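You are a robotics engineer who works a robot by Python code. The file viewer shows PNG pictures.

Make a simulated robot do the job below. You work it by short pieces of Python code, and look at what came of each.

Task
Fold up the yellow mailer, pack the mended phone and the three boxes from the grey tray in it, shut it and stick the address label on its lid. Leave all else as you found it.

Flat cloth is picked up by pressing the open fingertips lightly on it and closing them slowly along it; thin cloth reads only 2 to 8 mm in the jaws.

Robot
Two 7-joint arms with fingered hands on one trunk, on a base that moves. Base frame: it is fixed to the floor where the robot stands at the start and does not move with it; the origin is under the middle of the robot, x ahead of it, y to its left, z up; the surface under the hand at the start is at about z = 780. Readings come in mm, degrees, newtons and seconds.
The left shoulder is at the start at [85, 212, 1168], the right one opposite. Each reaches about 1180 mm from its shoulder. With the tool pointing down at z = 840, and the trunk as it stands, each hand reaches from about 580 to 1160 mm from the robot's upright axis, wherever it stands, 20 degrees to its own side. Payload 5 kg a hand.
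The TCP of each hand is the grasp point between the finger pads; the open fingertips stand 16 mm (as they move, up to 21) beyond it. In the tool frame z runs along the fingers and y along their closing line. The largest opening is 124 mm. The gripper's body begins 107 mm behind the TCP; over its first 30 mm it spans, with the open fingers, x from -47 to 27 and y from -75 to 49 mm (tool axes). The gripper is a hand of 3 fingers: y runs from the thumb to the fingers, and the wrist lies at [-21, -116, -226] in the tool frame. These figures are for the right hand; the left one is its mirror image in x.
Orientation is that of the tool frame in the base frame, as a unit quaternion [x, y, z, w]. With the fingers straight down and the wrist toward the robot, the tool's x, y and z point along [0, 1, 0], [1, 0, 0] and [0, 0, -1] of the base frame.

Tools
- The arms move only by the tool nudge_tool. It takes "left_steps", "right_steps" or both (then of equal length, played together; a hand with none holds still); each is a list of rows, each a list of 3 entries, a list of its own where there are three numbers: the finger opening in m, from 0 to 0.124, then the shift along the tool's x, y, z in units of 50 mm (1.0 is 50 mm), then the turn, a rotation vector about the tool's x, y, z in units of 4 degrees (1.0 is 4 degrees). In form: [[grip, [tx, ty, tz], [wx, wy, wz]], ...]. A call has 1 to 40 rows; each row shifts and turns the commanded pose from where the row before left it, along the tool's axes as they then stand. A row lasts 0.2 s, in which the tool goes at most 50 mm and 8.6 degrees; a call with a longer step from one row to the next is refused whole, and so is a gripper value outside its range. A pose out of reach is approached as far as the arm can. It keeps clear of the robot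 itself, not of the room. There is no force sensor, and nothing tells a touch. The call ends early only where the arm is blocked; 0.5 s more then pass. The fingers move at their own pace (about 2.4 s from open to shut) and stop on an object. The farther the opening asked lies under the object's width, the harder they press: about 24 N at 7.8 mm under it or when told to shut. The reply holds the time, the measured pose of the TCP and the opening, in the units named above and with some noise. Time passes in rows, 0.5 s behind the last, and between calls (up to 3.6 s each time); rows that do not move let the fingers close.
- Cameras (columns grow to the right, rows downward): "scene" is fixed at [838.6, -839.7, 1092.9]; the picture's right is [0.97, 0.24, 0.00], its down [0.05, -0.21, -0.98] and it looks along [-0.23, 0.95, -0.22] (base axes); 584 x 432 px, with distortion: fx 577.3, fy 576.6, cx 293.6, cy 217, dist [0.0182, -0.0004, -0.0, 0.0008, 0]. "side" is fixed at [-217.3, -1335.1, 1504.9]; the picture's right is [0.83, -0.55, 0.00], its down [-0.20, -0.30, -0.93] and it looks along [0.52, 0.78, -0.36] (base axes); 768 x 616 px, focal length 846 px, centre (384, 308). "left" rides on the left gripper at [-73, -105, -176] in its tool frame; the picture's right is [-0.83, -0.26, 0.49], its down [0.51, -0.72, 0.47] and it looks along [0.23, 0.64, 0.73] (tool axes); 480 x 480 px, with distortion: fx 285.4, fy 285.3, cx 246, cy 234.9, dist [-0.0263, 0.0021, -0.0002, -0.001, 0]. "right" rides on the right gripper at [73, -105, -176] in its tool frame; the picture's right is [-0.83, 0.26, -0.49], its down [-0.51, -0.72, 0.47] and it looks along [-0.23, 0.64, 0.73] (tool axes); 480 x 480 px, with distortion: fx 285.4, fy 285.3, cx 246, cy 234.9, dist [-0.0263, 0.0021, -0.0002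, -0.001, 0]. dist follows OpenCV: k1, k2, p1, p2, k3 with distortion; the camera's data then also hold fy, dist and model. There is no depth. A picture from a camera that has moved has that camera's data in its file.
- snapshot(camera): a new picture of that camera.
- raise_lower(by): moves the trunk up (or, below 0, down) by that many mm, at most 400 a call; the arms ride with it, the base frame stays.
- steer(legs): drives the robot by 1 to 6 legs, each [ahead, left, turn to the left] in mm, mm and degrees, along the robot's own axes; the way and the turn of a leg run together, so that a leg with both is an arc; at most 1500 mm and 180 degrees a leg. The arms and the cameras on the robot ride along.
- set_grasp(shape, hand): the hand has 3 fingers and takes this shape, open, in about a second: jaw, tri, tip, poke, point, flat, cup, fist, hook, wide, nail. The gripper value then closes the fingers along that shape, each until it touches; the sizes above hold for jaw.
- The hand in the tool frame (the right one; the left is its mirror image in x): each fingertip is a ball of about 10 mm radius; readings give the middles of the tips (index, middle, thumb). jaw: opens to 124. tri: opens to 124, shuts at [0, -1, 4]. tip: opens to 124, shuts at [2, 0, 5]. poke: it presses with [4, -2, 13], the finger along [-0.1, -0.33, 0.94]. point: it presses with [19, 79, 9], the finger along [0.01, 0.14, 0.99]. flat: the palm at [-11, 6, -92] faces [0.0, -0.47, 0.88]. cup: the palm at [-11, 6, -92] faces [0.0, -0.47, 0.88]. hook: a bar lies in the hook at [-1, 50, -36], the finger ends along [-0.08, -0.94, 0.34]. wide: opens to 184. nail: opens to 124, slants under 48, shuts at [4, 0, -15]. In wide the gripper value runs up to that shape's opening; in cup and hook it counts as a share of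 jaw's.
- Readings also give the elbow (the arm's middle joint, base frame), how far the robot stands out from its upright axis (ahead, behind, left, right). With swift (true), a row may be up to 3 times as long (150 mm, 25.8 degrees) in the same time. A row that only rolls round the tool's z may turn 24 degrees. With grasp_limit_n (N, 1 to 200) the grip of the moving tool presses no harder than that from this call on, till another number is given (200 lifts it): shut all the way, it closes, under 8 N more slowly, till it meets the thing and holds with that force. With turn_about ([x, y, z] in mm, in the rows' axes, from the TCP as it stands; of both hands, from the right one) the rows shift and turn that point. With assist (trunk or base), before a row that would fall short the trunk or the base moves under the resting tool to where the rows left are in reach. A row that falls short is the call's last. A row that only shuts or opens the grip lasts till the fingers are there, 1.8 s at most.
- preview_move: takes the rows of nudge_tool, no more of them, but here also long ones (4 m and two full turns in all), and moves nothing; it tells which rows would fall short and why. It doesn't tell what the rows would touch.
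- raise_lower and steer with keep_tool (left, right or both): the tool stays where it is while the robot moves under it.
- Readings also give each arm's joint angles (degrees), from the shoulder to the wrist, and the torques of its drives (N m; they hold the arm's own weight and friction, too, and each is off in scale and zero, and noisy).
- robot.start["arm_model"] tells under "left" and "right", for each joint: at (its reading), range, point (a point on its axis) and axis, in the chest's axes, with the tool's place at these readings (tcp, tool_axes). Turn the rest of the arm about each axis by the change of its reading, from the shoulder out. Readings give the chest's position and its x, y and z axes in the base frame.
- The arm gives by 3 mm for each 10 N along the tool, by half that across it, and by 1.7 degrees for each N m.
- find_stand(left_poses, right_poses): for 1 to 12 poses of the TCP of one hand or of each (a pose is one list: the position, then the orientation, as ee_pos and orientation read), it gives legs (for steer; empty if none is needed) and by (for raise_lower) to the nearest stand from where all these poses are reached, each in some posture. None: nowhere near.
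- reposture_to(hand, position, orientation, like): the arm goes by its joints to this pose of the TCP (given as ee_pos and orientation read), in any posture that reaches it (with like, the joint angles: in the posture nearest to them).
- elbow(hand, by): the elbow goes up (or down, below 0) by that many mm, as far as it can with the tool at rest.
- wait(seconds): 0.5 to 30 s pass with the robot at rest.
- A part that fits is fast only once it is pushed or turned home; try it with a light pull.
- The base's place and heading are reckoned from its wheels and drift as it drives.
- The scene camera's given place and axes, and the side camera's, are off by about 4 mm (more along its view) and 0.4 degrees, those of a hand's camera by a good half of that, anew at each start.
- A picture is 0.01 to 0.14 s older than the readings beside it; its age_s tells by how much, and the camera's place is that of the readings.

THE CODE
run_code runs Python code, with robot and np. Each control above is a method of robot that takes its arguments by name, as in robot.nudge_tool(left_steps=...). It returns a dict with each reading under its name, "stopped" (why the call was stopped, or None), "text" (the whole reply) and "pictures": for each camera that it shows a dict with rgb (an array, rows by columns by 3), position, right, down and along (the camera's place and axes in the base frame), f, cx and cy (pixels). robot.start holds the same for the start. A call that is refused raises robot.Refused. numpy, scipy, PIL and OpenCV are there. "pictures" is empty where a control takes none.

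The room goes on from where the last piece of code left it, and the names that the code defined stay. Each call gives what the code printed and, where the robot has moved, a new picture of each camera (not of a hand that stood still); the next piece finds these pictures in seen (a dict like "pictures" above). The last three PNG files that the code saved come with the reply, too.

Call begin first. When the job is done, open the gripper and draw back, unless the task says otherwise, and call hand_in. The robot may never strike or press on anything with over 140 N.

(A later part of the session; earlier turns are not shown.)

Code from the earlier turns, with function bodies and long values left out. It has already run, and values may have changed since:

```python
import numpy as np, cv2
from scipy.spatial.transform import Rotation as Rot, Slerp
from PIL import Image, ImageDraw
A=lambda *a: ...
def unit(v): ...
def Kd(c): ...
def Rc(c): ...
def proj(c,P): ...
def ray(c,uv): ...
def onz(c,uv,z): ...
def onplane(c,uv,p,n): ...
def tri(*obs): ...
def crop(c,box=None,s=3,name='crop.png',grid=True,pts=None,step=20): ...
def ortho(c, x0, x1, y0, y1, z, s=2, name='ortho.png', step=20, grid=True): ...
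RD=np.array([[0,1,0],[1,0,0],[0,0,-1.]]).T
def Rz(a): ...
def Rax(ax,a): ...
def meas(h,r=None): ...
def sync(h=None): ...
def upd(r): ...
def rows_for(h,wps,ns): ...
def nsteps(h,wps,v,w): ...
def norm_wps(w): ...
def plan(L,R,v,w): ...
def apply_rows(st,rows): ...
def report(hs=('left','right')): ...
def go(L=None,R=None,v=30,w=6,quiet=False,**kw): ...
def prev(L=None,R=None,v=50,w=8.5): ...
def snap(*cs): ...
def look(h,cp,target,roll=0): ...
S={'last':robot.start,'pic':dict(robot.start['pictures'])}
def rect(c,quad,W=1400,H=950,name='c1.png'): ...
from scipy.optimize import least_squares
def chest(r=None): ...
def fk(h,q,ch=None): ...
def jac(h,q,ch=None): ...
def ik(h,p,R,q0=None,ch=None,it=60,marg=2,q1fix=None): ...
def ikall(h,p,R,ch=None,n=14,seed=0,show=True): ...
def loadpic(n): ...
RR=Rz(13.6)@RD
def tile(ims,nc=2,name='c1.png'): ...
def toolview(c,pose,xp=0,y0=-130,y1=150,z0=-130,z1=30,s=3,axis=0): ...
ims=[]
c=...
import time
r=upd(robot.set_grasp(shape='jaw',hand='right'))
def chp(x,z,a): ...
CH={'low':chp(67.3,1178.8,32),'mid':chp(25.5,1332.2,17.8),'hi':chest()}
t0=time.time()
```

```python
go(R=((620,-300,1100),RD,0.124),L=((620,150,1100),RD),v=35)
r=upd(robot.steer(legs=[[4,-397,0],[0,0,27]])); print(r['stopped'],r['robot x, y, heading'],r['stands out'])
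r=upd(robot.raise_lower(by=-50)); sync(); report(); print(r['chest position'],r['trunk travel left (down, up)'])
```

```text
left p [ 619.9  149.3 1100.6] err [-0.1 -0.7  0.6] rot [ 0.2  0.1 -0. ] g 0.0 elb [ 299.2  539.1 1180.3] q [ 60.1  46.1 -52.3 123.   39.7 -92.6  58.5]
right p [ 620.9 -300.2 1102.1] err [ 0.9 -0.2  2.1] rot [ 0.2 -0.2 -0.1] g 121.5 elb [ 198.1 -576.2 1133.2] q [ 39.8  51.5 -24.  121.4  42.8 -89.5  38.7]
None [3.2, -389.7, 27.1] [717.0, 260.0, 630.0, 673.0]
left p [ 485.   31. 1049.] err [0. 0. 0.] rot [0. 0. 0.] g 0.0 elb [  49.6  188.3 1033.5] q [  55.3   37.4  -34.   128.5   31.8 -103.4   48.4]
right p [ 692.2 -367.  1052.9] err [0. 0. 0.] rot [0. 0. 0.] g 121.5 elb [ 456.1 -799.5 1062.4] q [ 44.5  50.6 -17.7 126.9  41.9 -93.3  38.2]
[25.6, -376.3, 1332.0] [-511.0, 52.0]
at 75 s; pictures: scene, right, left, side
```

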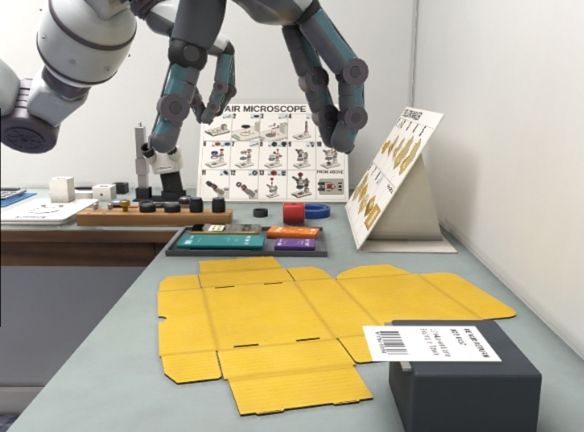

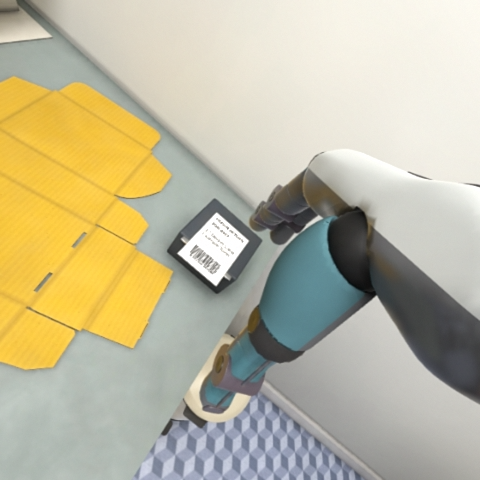

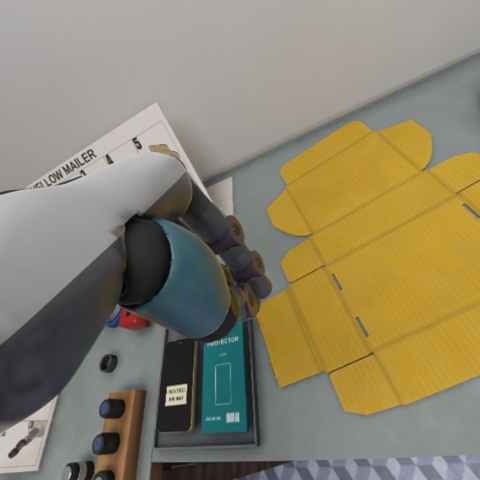

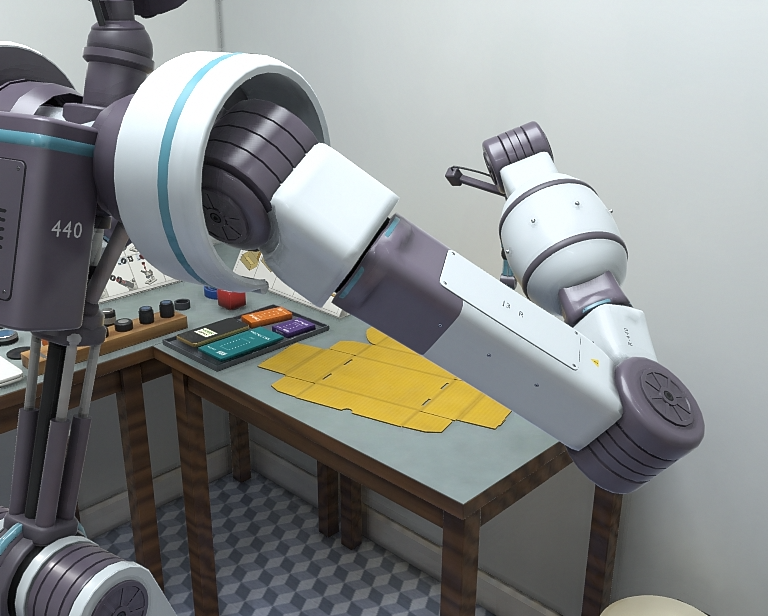

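```python
M={'o':A(612,-90,780),'yaw':27.0}
def W(*p):
    p=A(*p); return M['o']+p@Rz(M['yaw']).T
def Wi(P): return (A(P)-M['o'])@Rz(M['yaw'])
def RM(yaw=0,pitch=0,roll=0):
    # tool down, heading yaw in mailer frame; pitch>0 tips the fingers' z forward (toward +y tool); roll about tool y
    return Rz(M['yaw']+yaw)@RD@Rax([1,0,0],-pitch)@Rax([0,1,0],roll)
def Mcam(c):
    d=dict(c); Rm=Rz(M['yaw']); d['position']=Wi(c['position'])
    for k in ('right','down','along'): d[k]=c[k]@Rm
    return d
views=[]
def grab(h):
    c=snap(h); c['hand']=h; views.append(c); return c
for (lp,ly,rp,ry) in [((-40,200,200),0,(-40,-200,200),0),((-120,170,130),-10,(-120,-170,130),10),((60,170,150),0,(40,-140,170),0),((-30,200,150),-45,(-30,-200,150),45)]:
    ok=go(L=(W(lp),RM(ly)),R=(W(rp),RM(ry),0.0),v=30)
    if not ok: break
    upd(robot.wait(seconds=0.5)); grab('left'); grab('right')
tile([Image.fromarray(v['rgb']).resize((360,360)) for v in views],4)
```

```text
left p [484.8  69.5 981.3] err [-0.8 -0.5  1.3] rot [0.3 0.3 0.3] g 0.0 elb [   1.   184.8 1022.4] q [ 48.6  41.1 -33.7 124.5  28.9 -93.2  45.5]
right p [ 666.2 -287.6  977.8] err [-1.  -1.2 -2.2] rot [0.2 0.3 0.2] g 100.0 elb [ 452.3 -739.4 1012.9] q [ 44.2  41.7 -27.6 124.6  29.8 -91.9  41.8]
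left p [427.8   5.6 909.4] err [-0.1 -1.4 -0.6] rot [0.2 0.1 0.4] g 0.0 elb [-72.5 173.8 999.4] q [ 37.8  44.6 -36.7 131.2  25.2 -84.1  43.2]
right p [ 582.5 -299.2  908.1] err [ 0.2 -3.3 -1.9] rot [-0.1  0.2 -0.1] g 38.6 elb [ 395.4 -789.7  997.6] q [ 32.7  45.3 -29.9 131.5  26.9 -82.8  39.2]
left p [588.7  88.7 928.1] err [ 0.4 -0.  -1.9] rot [ 0.4  0.2 -0.1] g 0.0 elb [  69.4  159.7 1005.4] q [ 53.6  32.6 -37.9 107.1  24.3 -85.1  40.5]
right p [ 710.3 -198.4  947.7] err [-0.9 -1.8 -2.3] rot [-0.   0.2  0.3] g 0.0 elb [ 472.  -646.1  994.9] q [ 51.1  31.7 -33.9 111.5  23.6 -89.5  39.4]
left p [494.   74.5 929.8] err [-0.5 -0.1 -0.2] rot [0.3 0.1 0.3] g 0.0 elb [ -34.   215.9 1056.3] q [ 50.   48.1 -37.  113.1  59.6 -68.8  -1.8]
right p [ 673.7 -284.5  929. ] err [-2.4 -2.7 -1. ] rot [-0.   0.   0.1] g 0.0 elb [ 455.6 -780.2 1048.7] q [ 45.1  48.1 -30.1 112.8  61.  -70.   -6.3]
at 87 s; pictures: scene, right, left, side, c1.png
```

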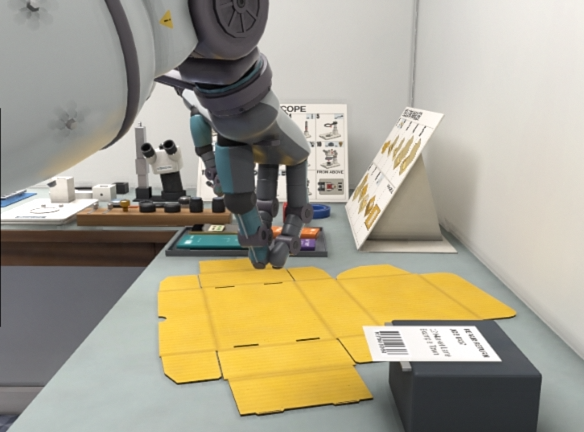

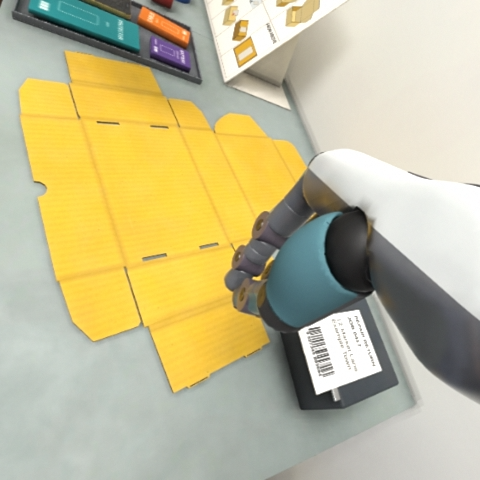

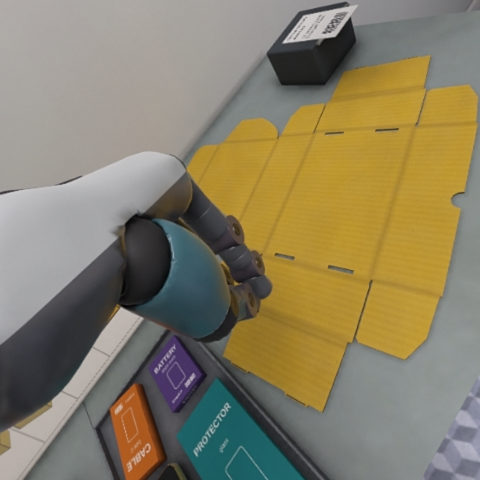

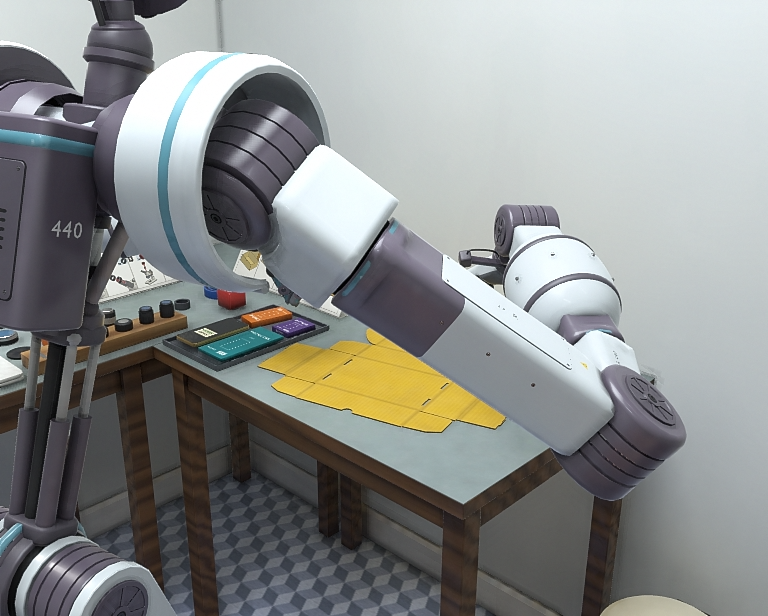

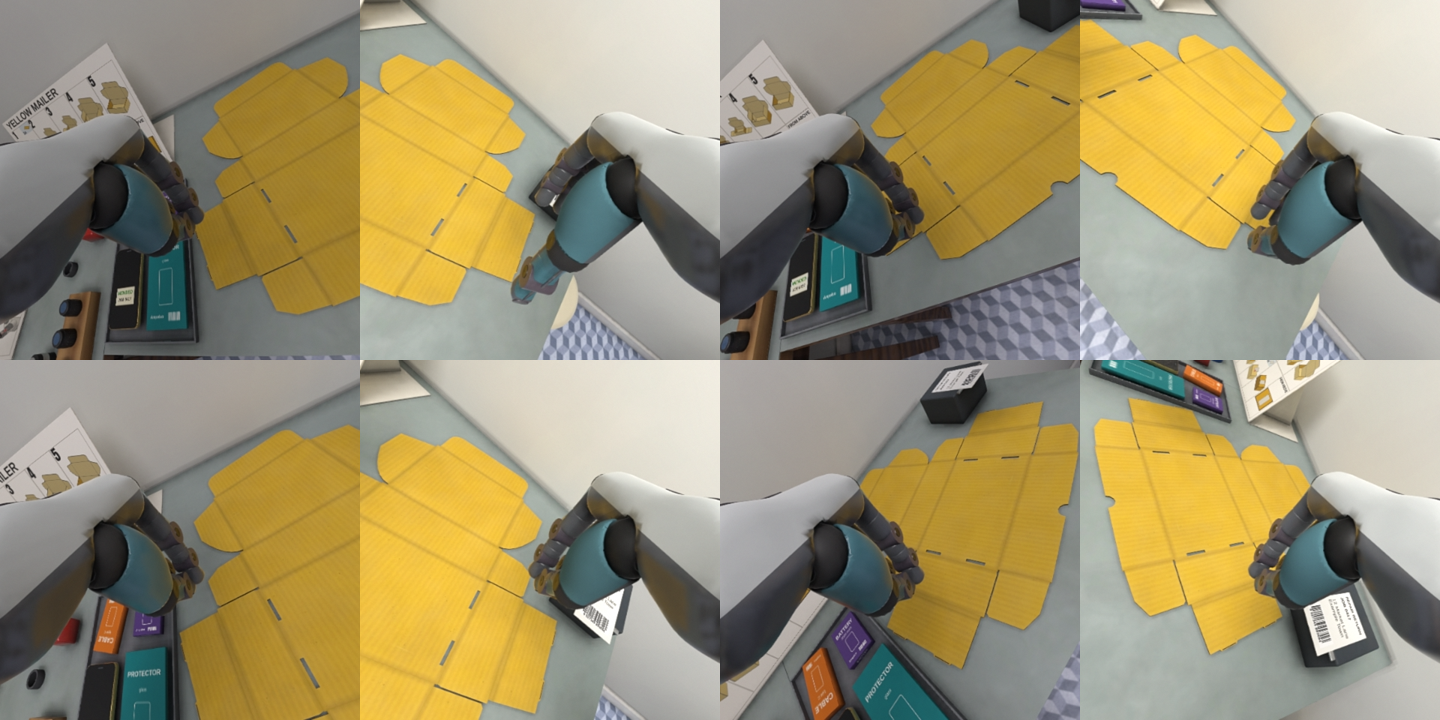

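```python
def orth(c,x0,x1,y0,y1,z,s):
    H=int((x1-x0)*s); Wd=int((y1-y0)*s)
    X,Y=np.meshgrid(x1-(np.arange(H)+.5)/s,y1-(np.arange(Wd)+.5)/s,indexing='ij'); P=np.c_[X.ravel(),Y.ravel(),np.full(X.size,z)]
    uv=proj(Mcam(c),P).reshape(H,Wd,2).astype(np.float32)
    im=cv2.remap(c['rgb'],uv[...,0],uv[...,1],cv2.INTER_CUBIC)
    m=np.full(c['rgb'].shape[:2],255,np.uint8); m[:2]=0; m[-2:]=0; m[:,:2]=0; m[:,-2:]=0
    if c.get('hand'):
        poly=np.array([(0,185),(150,145),(190,150),(250,215),(280,280),(270,320),(310,400),(300,435),(240,420),(180,360),(115,320),(0,440)])
        if c['hand']=='right': poly=np.c_[492-poly[:,0],poly[:,1]]
        cv2.fillPoly(m,[poly.astype(np.int32)],0)
    return im,cv2.remap(m,uv[...,0],uv[...,1],cv2.INTER_NEAREST)>0
def gridim(im,x0,x1,y0,y1,s,step=20):
    im=Image.fromarray(im); d=ImageDraw.Draw(im,'RGBA')
    for x in range(int(x0//step+1)*step,int(x1),step):
        v=(x1-x)*s; d.line([(0,v),(im.width,v)],fill=(0,0,255,45)); d.text((2,v-10),str(x),fill=(255,0,0))
    for y in range(int(y0//step+1)*step,int(y1),step):
        u=(y1-y)*s; d.line([(u,0),(u,im.height)],fill=(0,0,255,45)); d.text((u-10,2),str(y),fill=(255,0,0))
    return im
B=(-180,380,-290,290)
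O=[orth(v,*B,2,2.2) for v in views]
st=np.array([np.where(m[...,None],im.astype(float)*(1.25 if v['hand']=='left' else 1),np.nan) for (im,m),v in zip(O,views)])
import warnings; warnings.simplefilter('ignore')
gridim(np.nan_to_num(np.nanmean(st,0)).clip(0,255).astype(np.uint8),*B,2.2).save('c1.png')
```

```text
at 87 s; pictures: c1.png
```

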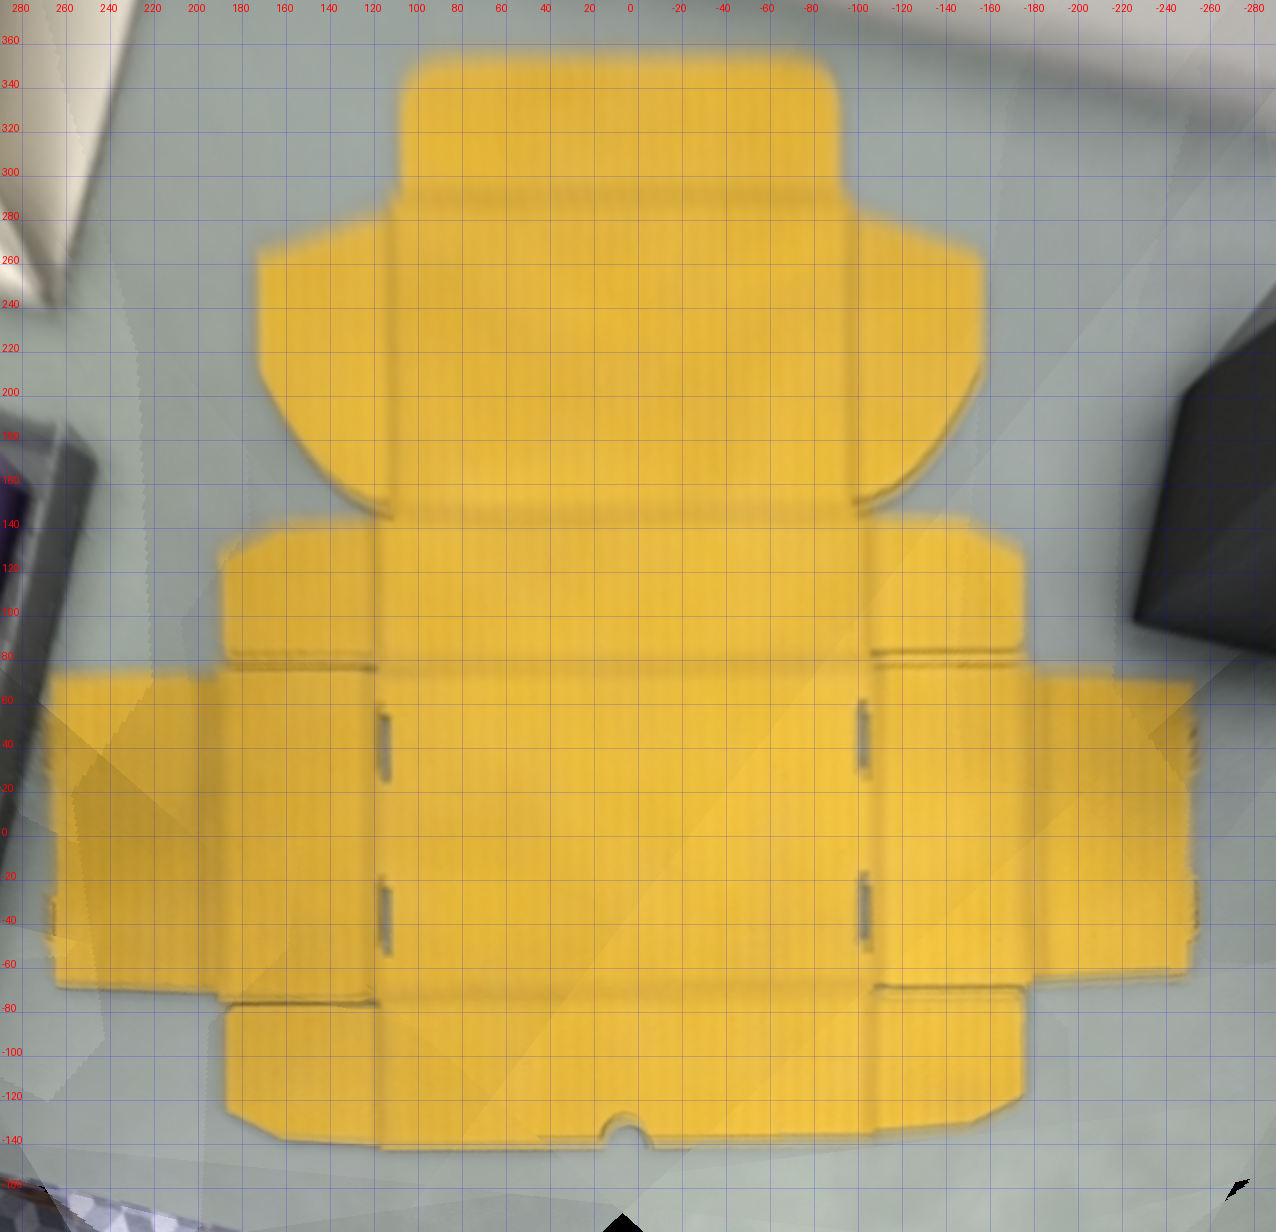

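```python
FE=[(-135,5),(-122,188),(-68,264),(72,266),(130,188),(265,172),(350,100),(350,-85),(265,-156),(128,-175),(70,-252),(-63,-249),(-120,-175),(40,115),(-38,115),(43,-103),(-34,-103),(148,120),(148,-108),(285,110),(285,-97),(-73,188),(-68,-177),(76,190),(78,-178)]
def yel(im):
    im=im.astype(np.float32); y=im[...,0]-im[...,2]; ref=np.percentile(y,85); return np.clip(y/max(ref,30),0,1)
fixed=[dict(loadpic('023_scene'),hand=None,nm='scene'),dict(loadpic('023_side'),hand=None,nm='side')]
fixed[1]=dict(snap('side'),hand=None,nm='side')
allv=views+fixed
def adj(c,d):
    # d: 3 shift (cam axes, mm), 3 turn (deg)
    R=Rc(c); o=dict(c); o['position']=c['position']+A(d[:3])@R
    R2=Rot.from_rotvec(np.radians(d[3:])).as_matrix().T@R
    o['right'],o['down'],o['along']=R2; return o
def match(cams,z,hw=24,s=3):
    obs=[]
    for j,(x,y) in enumerate(FE):
        ps=[]
        for i,c in enumerate(cams):
            im,m=orth(c,x-hw-14,x+hw+14,y-hw-14,y+hw+14,z,s)
            if m[8*s:-8*s,8*s:-8*s].mean()>0.995: ps.append((i,cv2.GaussianBlur(yel(im),(0,0),3),np.linalg.norm(c['position']-W(x,y,0))))
        hp=[p for p in ps if p[0]<len(views)]
        if len(ps)<2 or not hp: continue
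        ref=min(hp,key=lambda p:p[2]); T=ref[1][18*s:-18*s,18*s:-18*s]
        for i,im,_ in ps:
            r=cv2.matchTemplate(im,T,cv2.TM_CCOEFF_NORMED); _,mx,_,(u,v)=cv2.minMaxLoc(r)
            if mx>0.85: obs.append((i,j,proj(cams[i],W(x-(v-18*s)/s,y-(u-18*s)/s,z))[0]))
    return obs
obs=match(allv,2); print(len(obs),np.bincount([o[0] for o in obs]))
nv=len(views); nf=len(FE)
def cams_of(x):
    cs=[adj(v,x[0:6]+x[25+6*i:31+6*i]) if v['hand']=='left' else adj(v,x[6:12]+x[25+6*i:31+6*i]) for i,v in enumerate(views)]
    return cs+[adj(fixed[0],x[12:18]),adj(fixed[1],x[18:24])]
def res(x):
    cs=cams_of(x); P=W(np.c_[x[25+6*nv:].reshape(-1,2),np.full(nf,x[24])]); pr=[proj(c,P) for c in cs]
    r=[(pr[i][j]-uv)/0.6 for i,j,uv in obs]
    pri=[x[0:12]/np.tile([2.2,2.2,3,.25,.25,.25],2),x[12:24]/np.tile([12,12,12,.7,.7,.7],2),[(x[24]-2)/5],x[25:25+6*nv]/np.tile([.5,.5,.5,.12,.12,.12],nv),(x[25+6*nv:]-np.ravel(FE))/30]
    return np.concatenate(r+pri)
x0=np.r_[np.zeros(24),2,np.zeros(6*nv),np.ravel(FE)]
sol=least_squares(res,x0,loss='soft_l1'); x=sol.x
with np.printoptions(precision=2): print(x[:6],x[6:12],x[12:18],x[18:24],x[24],np.median(abs(res(x)[:2*len(obs)]))*.6,sep='\n')
print(np.sqrt(np.diag(np.linalg.inv(sol.jac.T@sol.jac)))[:25])
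```

```text
126 [13 13 12 12  7  8 13 14 19 15]
[-0.75 -0.57  1.72  0.04  0.05 -0.09]
[-0.41  2.32 -3.63 -0.15  0.1  -0.09]
[ 3.99 -2.58 17.37 -0.21 -0.06 -0.24]
[ 3.13 -3.71 12.   -0.09 -0.31 -0.47]
1.9919657211760737
0.07043264121503512
[1.4 1.4 1.9 0.1 0.1 0.1 1.3 1.7 2.  0.2 0.1 0.1 2.4 2.7 3.3 0.1 0.2 0.1 6.5 5.8 6.9 0.2 0.2 0.2 2.2]
at 87 s; pictures: none, as the robot has not moved
```

```python
CAL={'left':x[0:6].copy(),'right':x[6:12].copy(),'scene':x[12:18].copy(),'side':x[18:24].copy()}
cs=cams_of(x); S['ba']=(x.copy(),obs)
def snap(*names):
    for n in names:
        c=robot.snapshot(camera=n)['pictures'][n]; c=adj(c,CAL[n]); c['hand']=n if n in('left','right') else None; S['pic'][n]=c
    return S['pic'][names[0]]
def upd(r):
    if 'left_ee_pos' in r: S['last']=r
    return r
def mosaic(cs,B,z=2,s=2.2,name='c1.png',step=20):
    O=[orth(v,*B,z,s) for v in cs]
    st=np.array([np.where(m[...,None],im.astype(float)*(1.25 if v['hand']=='left' else 1),np.nan) for (im,m),v in zip(O,cs)])
    im=gridim(np.nan_to_num(np.nanmean(st,0)).clip(0,255).astype(np.uint8),*B,s,step)
    if name: im.save(name)
    return im
M['o']=W(2,6.5,0); M['yaw']=27.35
mosaic(cs[:8],(-150,160,-270,20),s=4.4,step=10);
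```

```text
at 87 s; pictures: c1.png
```

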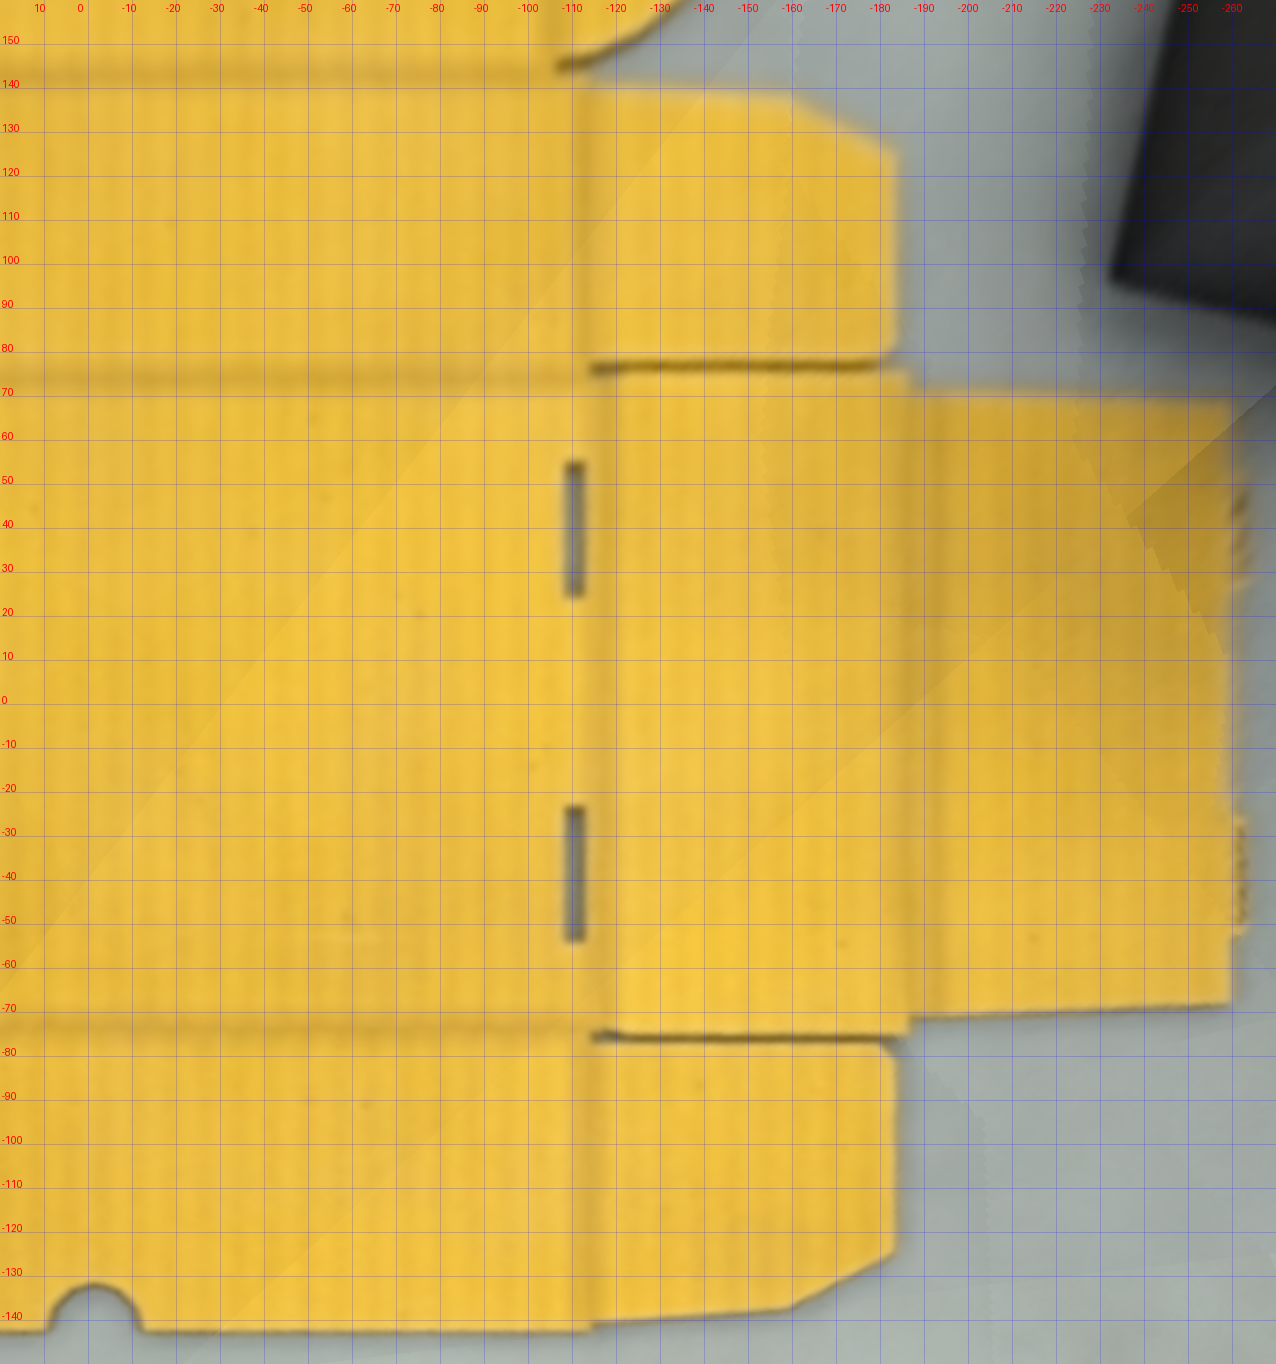

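```python
M['o']=W(0.5,-1.5,0)
lib4=r'''
def mir(P): return [(x,-y) for x,y in P]
PAN={'base':(None,None,None,[(-74,-115.5),(74,-115.5),(74,115.5),(-74,115.5)]),
 'F':('base',(-74,0),(0,1),[(-74,-111.5),(-143,-111.5),(-143,-10.5),(-133,0),(-143,10.5),(-143,111.5),(-74,111.5)]),
 'B':('base',(74,0),(0,-1),[(74,-111.5),(143,-111.5),(143,111.5),(74,111.5)]),
 'lid':('B',(143,0),(0,-1),[(143,-104.5),(287,-104.5),(287,104.5),(143,104.5)]),
 'T':('lid',(287,0),(0,-1),[(287,-100),(335,-100),(346,-95),(351,-83),(351,83),(346,95),(335,100),(287,100)])}
for sd_,sg in (('L',1),('R',-1)):
    f=(lambda P:P) if sg>0 else mir; ax=(sg,0)
    PAN['eF'+sd_]=('F',(0,111.5*sg),ax,f([(-77,111.5),(-77,182.5),(-125,182.5),(-138,158),(-141.5,111.5)]))
    PAN['eB'+sd_]=('B',(0,111.5*sg),ax,f([(77,111.5),(77,182.5),(125,182.5),(138,158),(141.5,111.5)]))
    PAN['S'+sd_]=('base',(0,115.5*sg),ax,f([(-75.5,115.5),(-75.5,185),(75.5,185),(75.5,115.5)]))
    PAN['s'+sd_]=('S'+sd_,(0,185*sg),ax,f([(-71.5,185),(-71.5,192),(71.5,192),(71.5,185)]))
    PAN['I'+sd_]=('s'+sd_,(0,192*sg),ax,f([(-71.5,192),(-69,258.5),(-52,258.5),(-52,262),(-26,262),(-26,258.5),(26,258.5),(26,262),(52,262),(52,258.5),(69,258.5),(71.5,192)]))
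    PAN['D'+sd_]=('lid',(0,104.5*sg),ax,f([(146,104.5),(152,122),(165,138),(185,153),(212,165.5),(262,165.5),(282,104.5)]))
ZH=1.0
ANG={k:0. for k in PAN}
def ptf(k,ang):
    par,h,ax,_=PAN[k]
    if par is None: return np.eye(3),np.zeros(3)
    R0,t0=ptf(par,ang); h=A(h[0],h[1],ZH); R=Rax([ax[0],ax[1],0],ang.get(k,0))
    return R0@R, R0@(h-R@h)+t0
def ppt(k,xy,ang=None,off=0):
    R,t=ptf(k,ANG if ang is None else ang); xy=np.atleast_2d(A(xy)); return np.squeeze(np.c_[xy,np.full(len(xy),ZH+off)]@R.T+t)
def over(c,ang=None,box=None,s=2,name=None,only=None,pts=None,grid=False):
    im=crop(c,box,s,None,grid); d=ImageDraw.Draw(im,'RGBA'); b=box or (0,0)
    for k in (only if only is not None else PAN):
        uv=proj(c,W(ppt(k,PAN[k][3],ang)))
        if (uv<-5e3).any(): continue
        L=[((u+.5-b[0])*s,(v+.5-b[1])*s) for u,v in uv]; d.line(L+L[:1],fill=(0,0,255,170),width=1)
    if pts is not None:
        for u,v in proj(c,W(np.atleast_2d(pts))):
            x=(u+.5-b[0])*s; y=(v+.5-b[1])*s; d.ellipse([x-2,y-2,x+2,y+2],fill=(255,0,0))
    if name: im.save(name)
    return im
def around(c,P,hw=60,hh=None):
    u,v=proj(c,W(P))[0]; hh=hh or hw; return (int(u-hw),int(v-hh),int(u+hw),int(v+hh))
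def avg(n=6):
    rs=[upd(robot.wait(seconds=0.5)) for _ in range(n)]; o={}
    for h in ('left','right'):
        p=np.mean([r[h+'_ee_pos'] for r in rs],0); R=Rot.from_quat([r[h+'_orientation'] for r in rs]).mean().as_matrix()
        ft=np.mean([r[h+'_fingertips'] for r in rs],0)
        o[h]=dict(p=p,R=R,ft=ft,tips=Wi(p+ft@R.T),tq=np.mean([r[h+'_joint torques'] for r in rs],0),sd=np.std([r[h+'_ee_pos'] for r in rs],0),err=(p-S[h][0])@Rz(M['yaw']),g=np.mean([r[h+'_grip_width'] for r in rs]))
    return o
def report(hs=('left','right')):
    r=S['last']
    for h in hs:
        p,R=meas(h); e=np.degrees(Rot.from_matrix(R@S[h][1].T).as_rotvec())@Rz(M['yaw'])
        print(h,'p',Wi(p),'err',(p-S[h][0])@Rz(M['yaw']),'rot',e,'g',r[h+'_grip_width'],'tips',Wi(p+A(r[h+'_fingertips'])@R.T).round(0).tolist(),'elb',Wi(r[h+'_elbow']).round(0),'q',A(r[h+'_joint angles']).round(0))
def shape(h,sh):
    r=upd(robot.set_grasp(shape=sh,hand=h)); S[h][2]=0.184 if sh=='wide' else 0.124; S[h+'shape']=sh
    if r['stopped']: print(r['stopped'])
def at(tp,P,R,g=None): return (W(P)-R@A(tp),R,g)
'''
open('lib4.py','w').write(lib4); exec(lib4)
print(robot.snapshot(camera='scene').keys())
o=avg(10)
for h in o: print(h,o[h]['sd'],o[h]['err'],o[h]['tq'])
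tile([over(snap('left'),s=1.5),over(snap('right'),s=1.5),over(snap('scene'),box=(140,240,540,432),s=1.8)])
```

```text
dict_keys(['stopped', 'text', 'taken', 'pictures'])
left [0. 0. 0.] [-0.4  0.1 -0.3] [24.7 19.6 15.6  7.8 -0.7  1.  -1. ]
right [0. 0. 0.] [-3.2 -1.5 -1.1] [27.8 16.8 14.3  9.   0.5  1.3  0.3]
at 93 s; pictures: scene, side, c1.png
```

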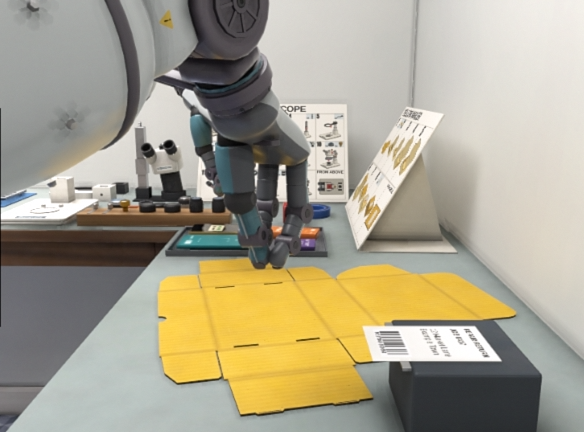

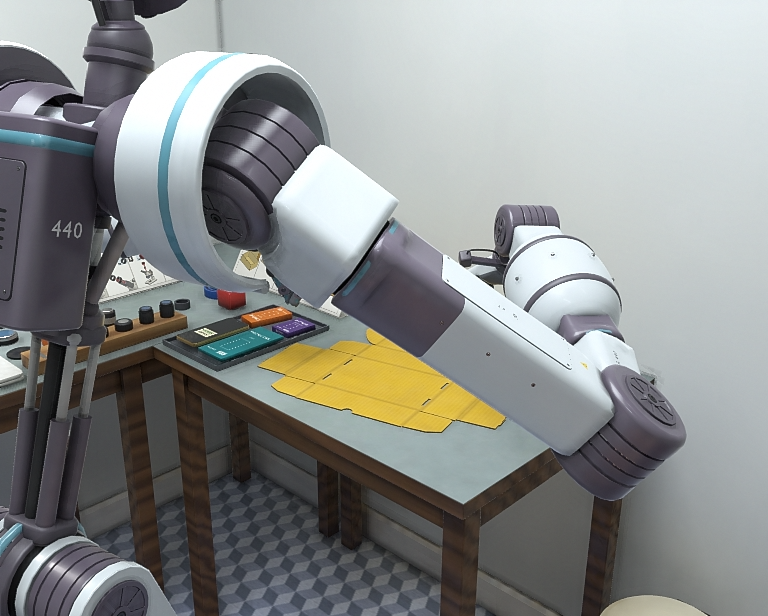

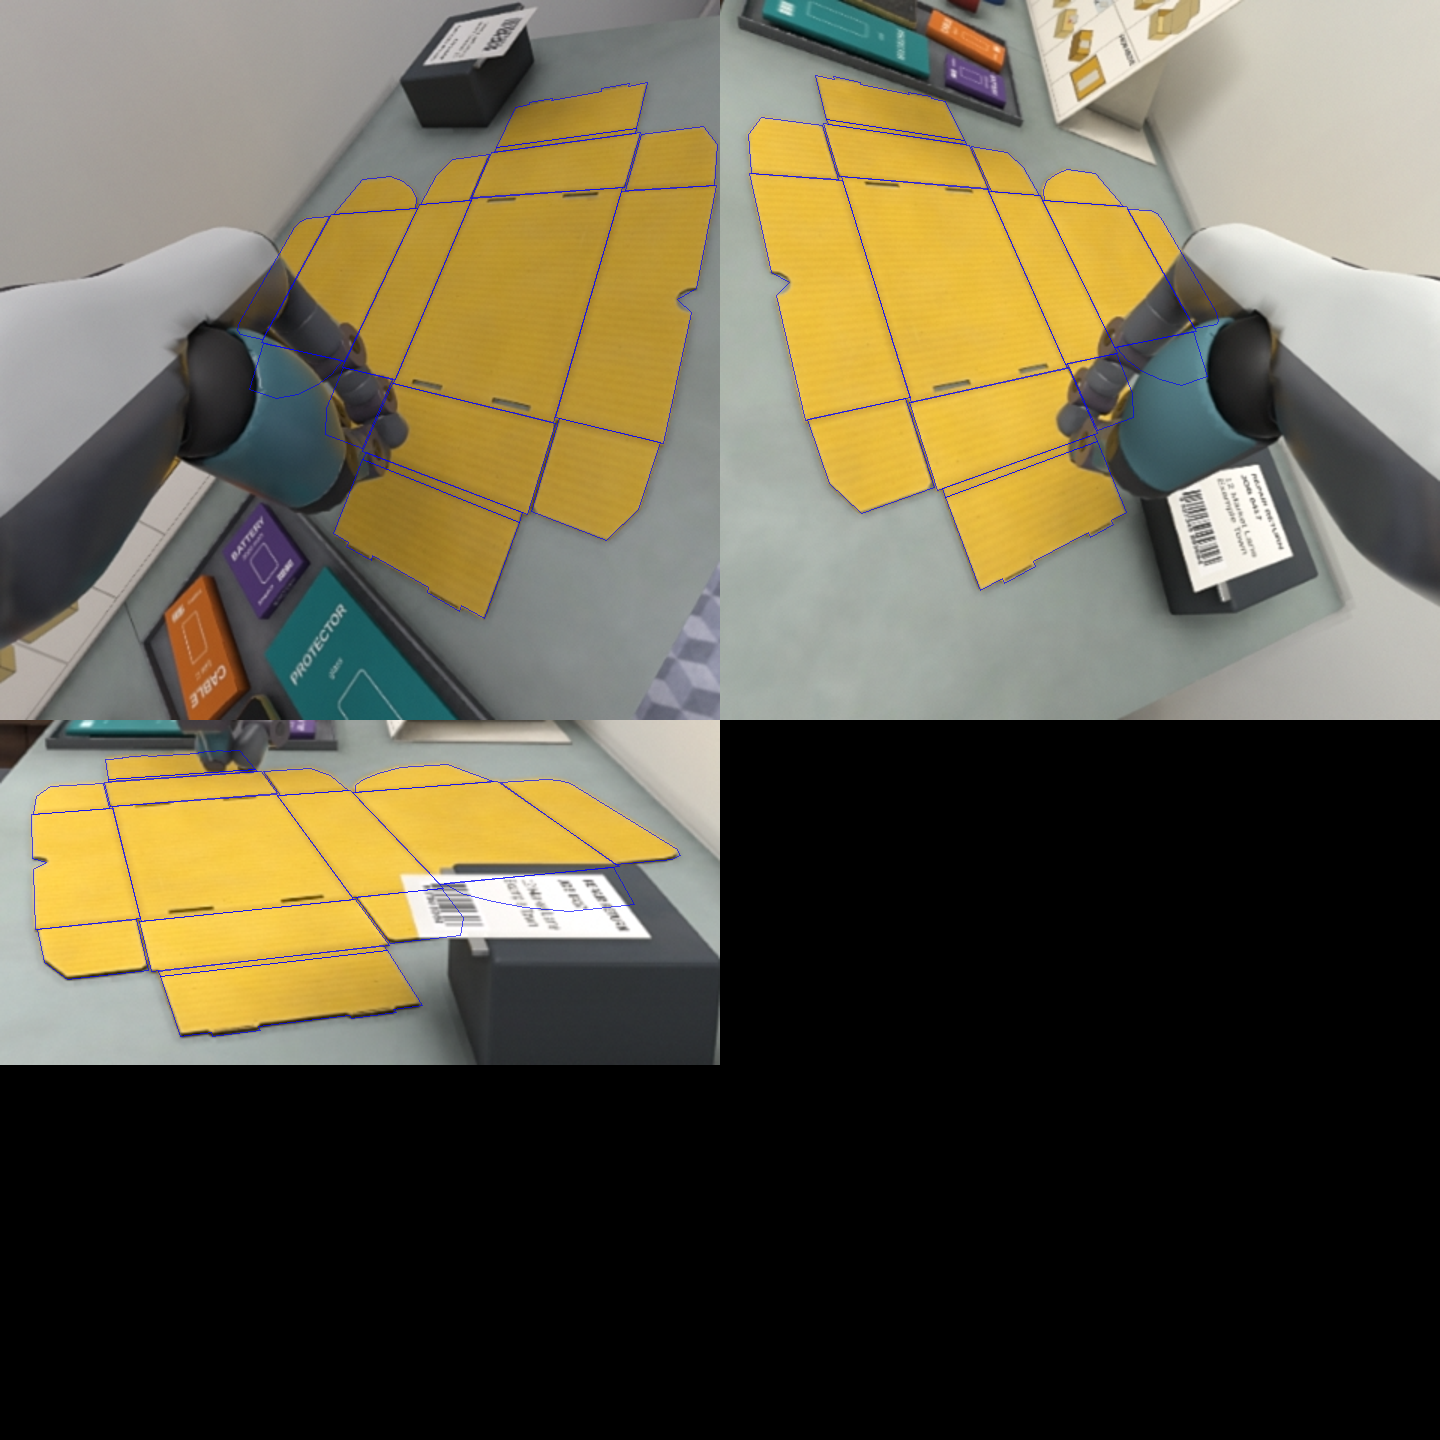

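```python
shape('right','nail')
go(L=(W(15,70,60),RM(-70),0.07),R=(W(-140,-90,120),RM(10),0.056),v=30)
upd(robot.wait(seconds=1)); sync()
def descend(h,z0,z1,dz=1.5,lim=2.0,show=True):
    p=Wi(S[h][0]); e0=None
    for z in np.arange(z0,z1-1e-6,-dz):
        go(**{h[0].upper():(W(p[0],p[1],z),)},v=12,quiet=True); r=S['last']
        pm,R=meas(h); e=pm[2]-S[h][0][2]; tips=Wi(pm+A(r[h+'_fingertips'])@R.T)
        if show: print(f'{z:.1f} e={e:.1f} tipz',tips[:,2],'tq',A(r[h+'_joint torques']))
        if e0 is None: e0=e
        if e-e0>lim: break
descend('left',26,8)
```

```text
left p [13.1 71.1 60.5] err [-1.9  1.1  0.5] rot [0.1 0.3 0.2] g 69.0 tips [[20.0, 27.0, 56.0], [44.0, 34.0, 55.0], [-3.0, 114.0, 56.0]] elb [-355.  456.  237.] q [ 57.  32. -47.  93.  67. -67. -31.]
right p [-144.3  -91.2  120.1] err [-4.3 -1.2  0.1] rot [ 0.2  0.1 -0.1] g 58.1 tips [[-110.0, -84.0, 127.0], [-146.0, -104.0, 177.0], [-181.0, -96.0, 127.0]] elb [-495. -463.  169.] q [ 34.  35. -37. 132.  18. -90.  41.]
26.0 e=-0.6 tipz [21.  19.4 21.4] tq [29.8  6.9 14.7  9.5  0.1  0.5 -1. ]
24.5 e=0.0 tipz [20.1 18.5 20.5] tq [30.4  6.5 14.5  9.2 -0.   0.9 -1. ]
23.0 e=-0.6 tipz [18.  16.4 18.4] tq [29.1  7.9 14.3  9.9 -0.   0.8 -1. ]
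21.5 e=-1.0 tipz [16.1 14.5 16.5] tq [29.8  6.5 13.1 10.6 -0.2  0.6 -0.9]
20.0 e=0.3 tipz [15.9 14.3 16.3] tq [29.9  6.2 13.1 10.2 -0.1  0.7 -0.9]
18.5 e=0.2 tipz [14.3 12.7 14.7] tq [28.7  7.6 13.1  9.6 -0.3  0.5 -1.2]
17.0 e=1.4 tipz [14.1 12.6 14.3] tq [26.9  8.  11.8  9.4 -0.7  0.4 -1. ]
15.5 e=4.0 tipz [15.3 14.4 15.1] tq [26.   9.7  9.6  8.1 -1.  -0.  -1.1]
at 102 s; pictures: scene, right, left, side
```

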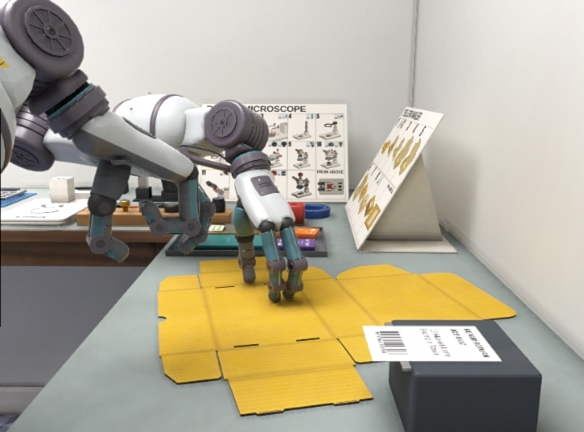

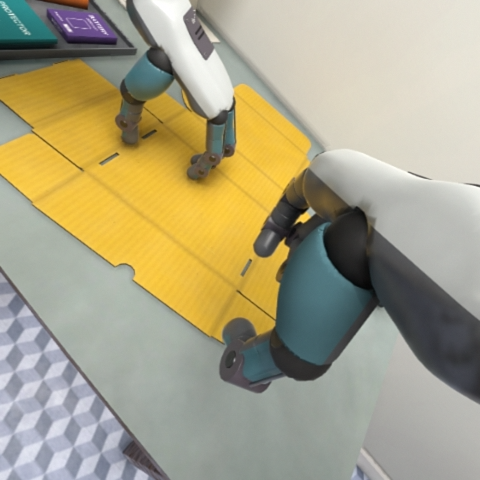

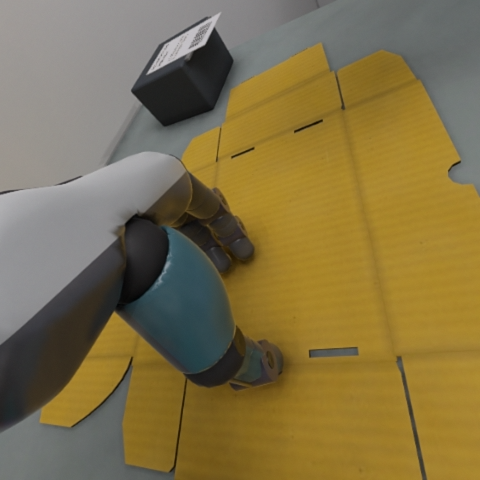

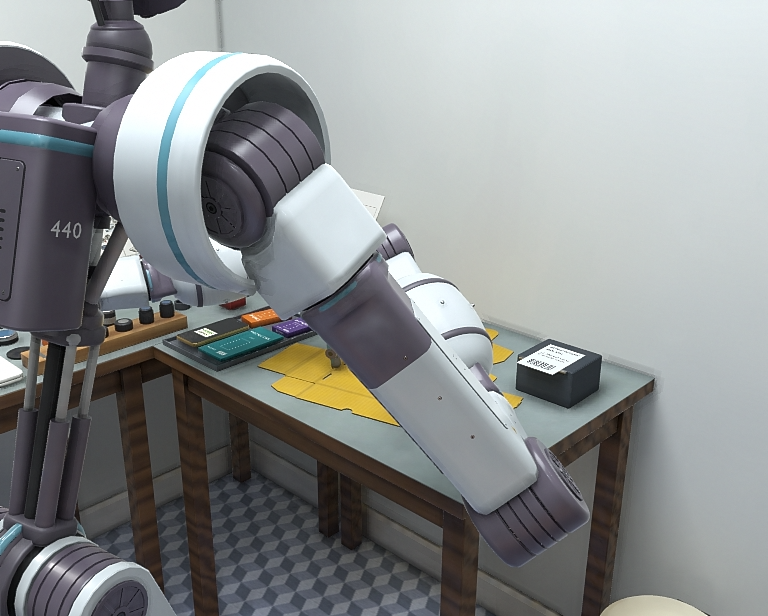

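```python
go(L=(W(Wi(S['left'][0])-A(0,0,1.5)),),quiet=True)
def learn(h,k=0.35):
    p,R=meas(h); S[h][0]=S[h][0]+k*(p-S[h][0])
    S[h][1]=Rot.from_rotvec(k*Rot.from_matrix(R@S[h][1].T).as_rotvec()).as_matrix()@S[h][1]
def tips(h):
    p,R=meas(h); return Wi(p+A(S['last'][h+'_fingertips'])@R.T)
Rr=RM(0,5)
go(R=at((2,-36,-11),(-162,-50,60),Rr,0.053)); learn('right',.5)
for z in (45,35,28):
    go(R=at((2,-36,-11),(-162,-50,z),Rr),quiet=True); learn('right')
report(['right']); print(S['last']['right_fingertips'])
c=snap('scene'); toolview(c,meas('right'),2,-80,80,-50,30,s=8).save('c1.png')
```

```text
right p [-122.2  -52.    51.3] err [ 3.   0.  -0.9] rot [-0.  -0.1  0.3] g 53.0 tips [[-87.0, -49.0, 65.0], [-131.0, -65.0, 108.0], [-160.0, -50.0, 60.0]] elb [-512. -409.  131.] q [ 31.  28. -43. 125.  -1. -85.  50.]
right p [-125.7  -51.8   19.1] err [-0.4  0.1 -0.7] rot [-0.1 -0.  -0.1] g 53.0 tips [[-91.0, -50.0, 33.0], [-135.0, -64.0, 76.0], [-163.0, -50.0, 28.0]] elb [-531. -407.  126.] q [ 29.  28. -43. 122.  -3. -82.  51.]
[[2.3, 36.0, -10.8], [-12.6, -3.8, -57.1], [1.7, -36.8, -12.2]]
at 106 s; pictures: scene, right, side, c1.png
```

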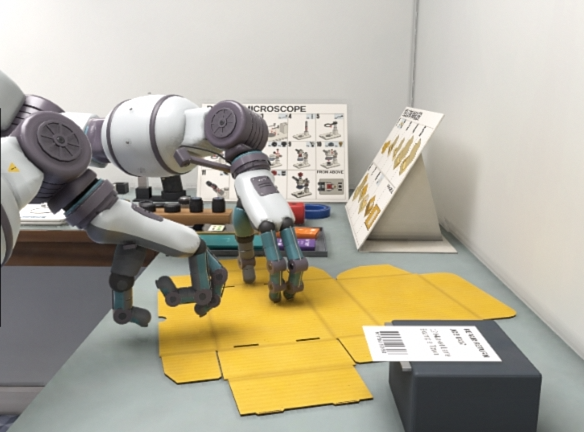

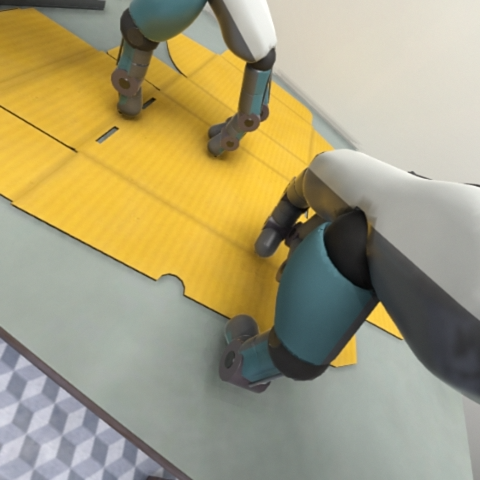

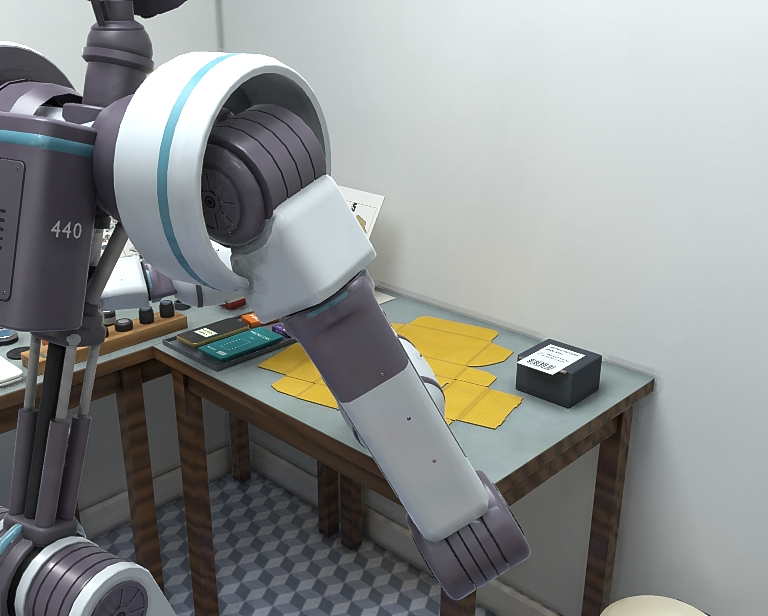

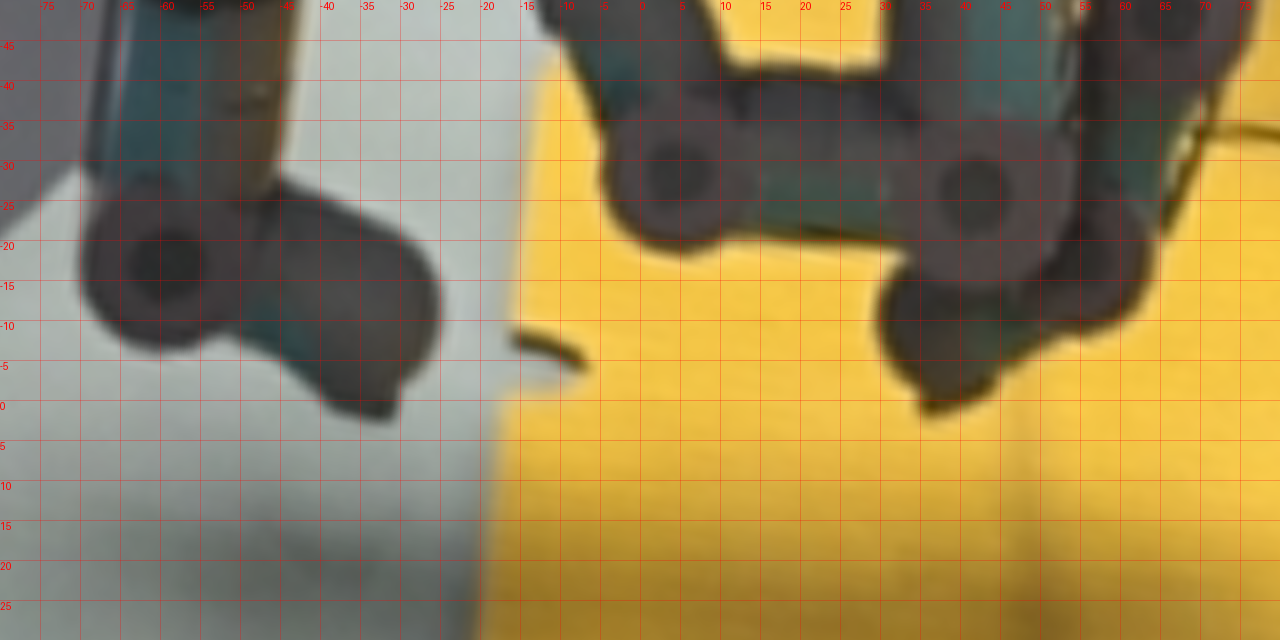

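```python
TH=A(1.7,-36.8,-12.2)
def step(h,tp,P,R=None,v=6,show=True):
    R=S[h][1] if R is None else R
    ok=go(**{h[0].upper():at(tp,P,R)},v=v,quiet=True); p,Rm=meas(h); r=S['last']
    if show: print(A(P),'err',(p-S[h][0])@Rz(M['yaw']),'tips',tips(h)[[0,2]].round(1).tolist(),'ft',A(r[h+'_fingertips'])[[0,2],1:].tolist(),'tq',A(r[h+'_joint torques']))
    return ok
for z in (18,15,13.5,12,10.5): step('right',TH,(-160,-50,z))
```

```text
[-160.  -50.   18.] err [0.3 1.3 0.9] tips [[-87.1, -48.3, 23.9], [-159.7, -48.6, 18.9]] ft [[36.0, -10.8], [-36.8, -12.2]] tq [19.4  4.9  8.  14.3 -0.8  1.1  0.4]
[-160.  -50.   15.] err [ 1.5 -0.4  0.5] tips [[-85.9, -49.9, 20.5], [-158.5, -50.3, 15.5]] ft [[36.0, -10.8], [-36.8, -12.2]] tq [18.4  5.   7.5 13.1 -0.9  1.1  0.4]
[-160.   -50.    13.5] err [ 2.3 -0.6  0.5] tips [[-85.1, -50.1, 19.0], [-157.7, -50.5, 14.0]] ft [[36.0, -10.8], [-36.8, -12.2]] tq [19.8  5.9  8.8 14.6 -0.8  1.1  0.2]
[-160.  -50.   12.] err [ 1.8 -0.9  0.4] tips [[-85.6, -50.4, 17.4], [-158.2, -50.8, 12.4]] ft [[36.0, -10.8], [-36.8, -12.2]] tq [19.1  5.7  7.9 14.4 -0.8  1.1  0.4]
[-160.   -50.    10.5] err [0.8 0.3 0.1] tips [[-86.6, -49.2, 15.6], [-158.7, -49.2, 11.0]] ft [[36.0, -10.8], [-36.3, -12.5]] tq [18.7  5.2  6.5 12.6 -0.5  0.7  0.3]
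at 109 s; pictures: scene, right, side
```

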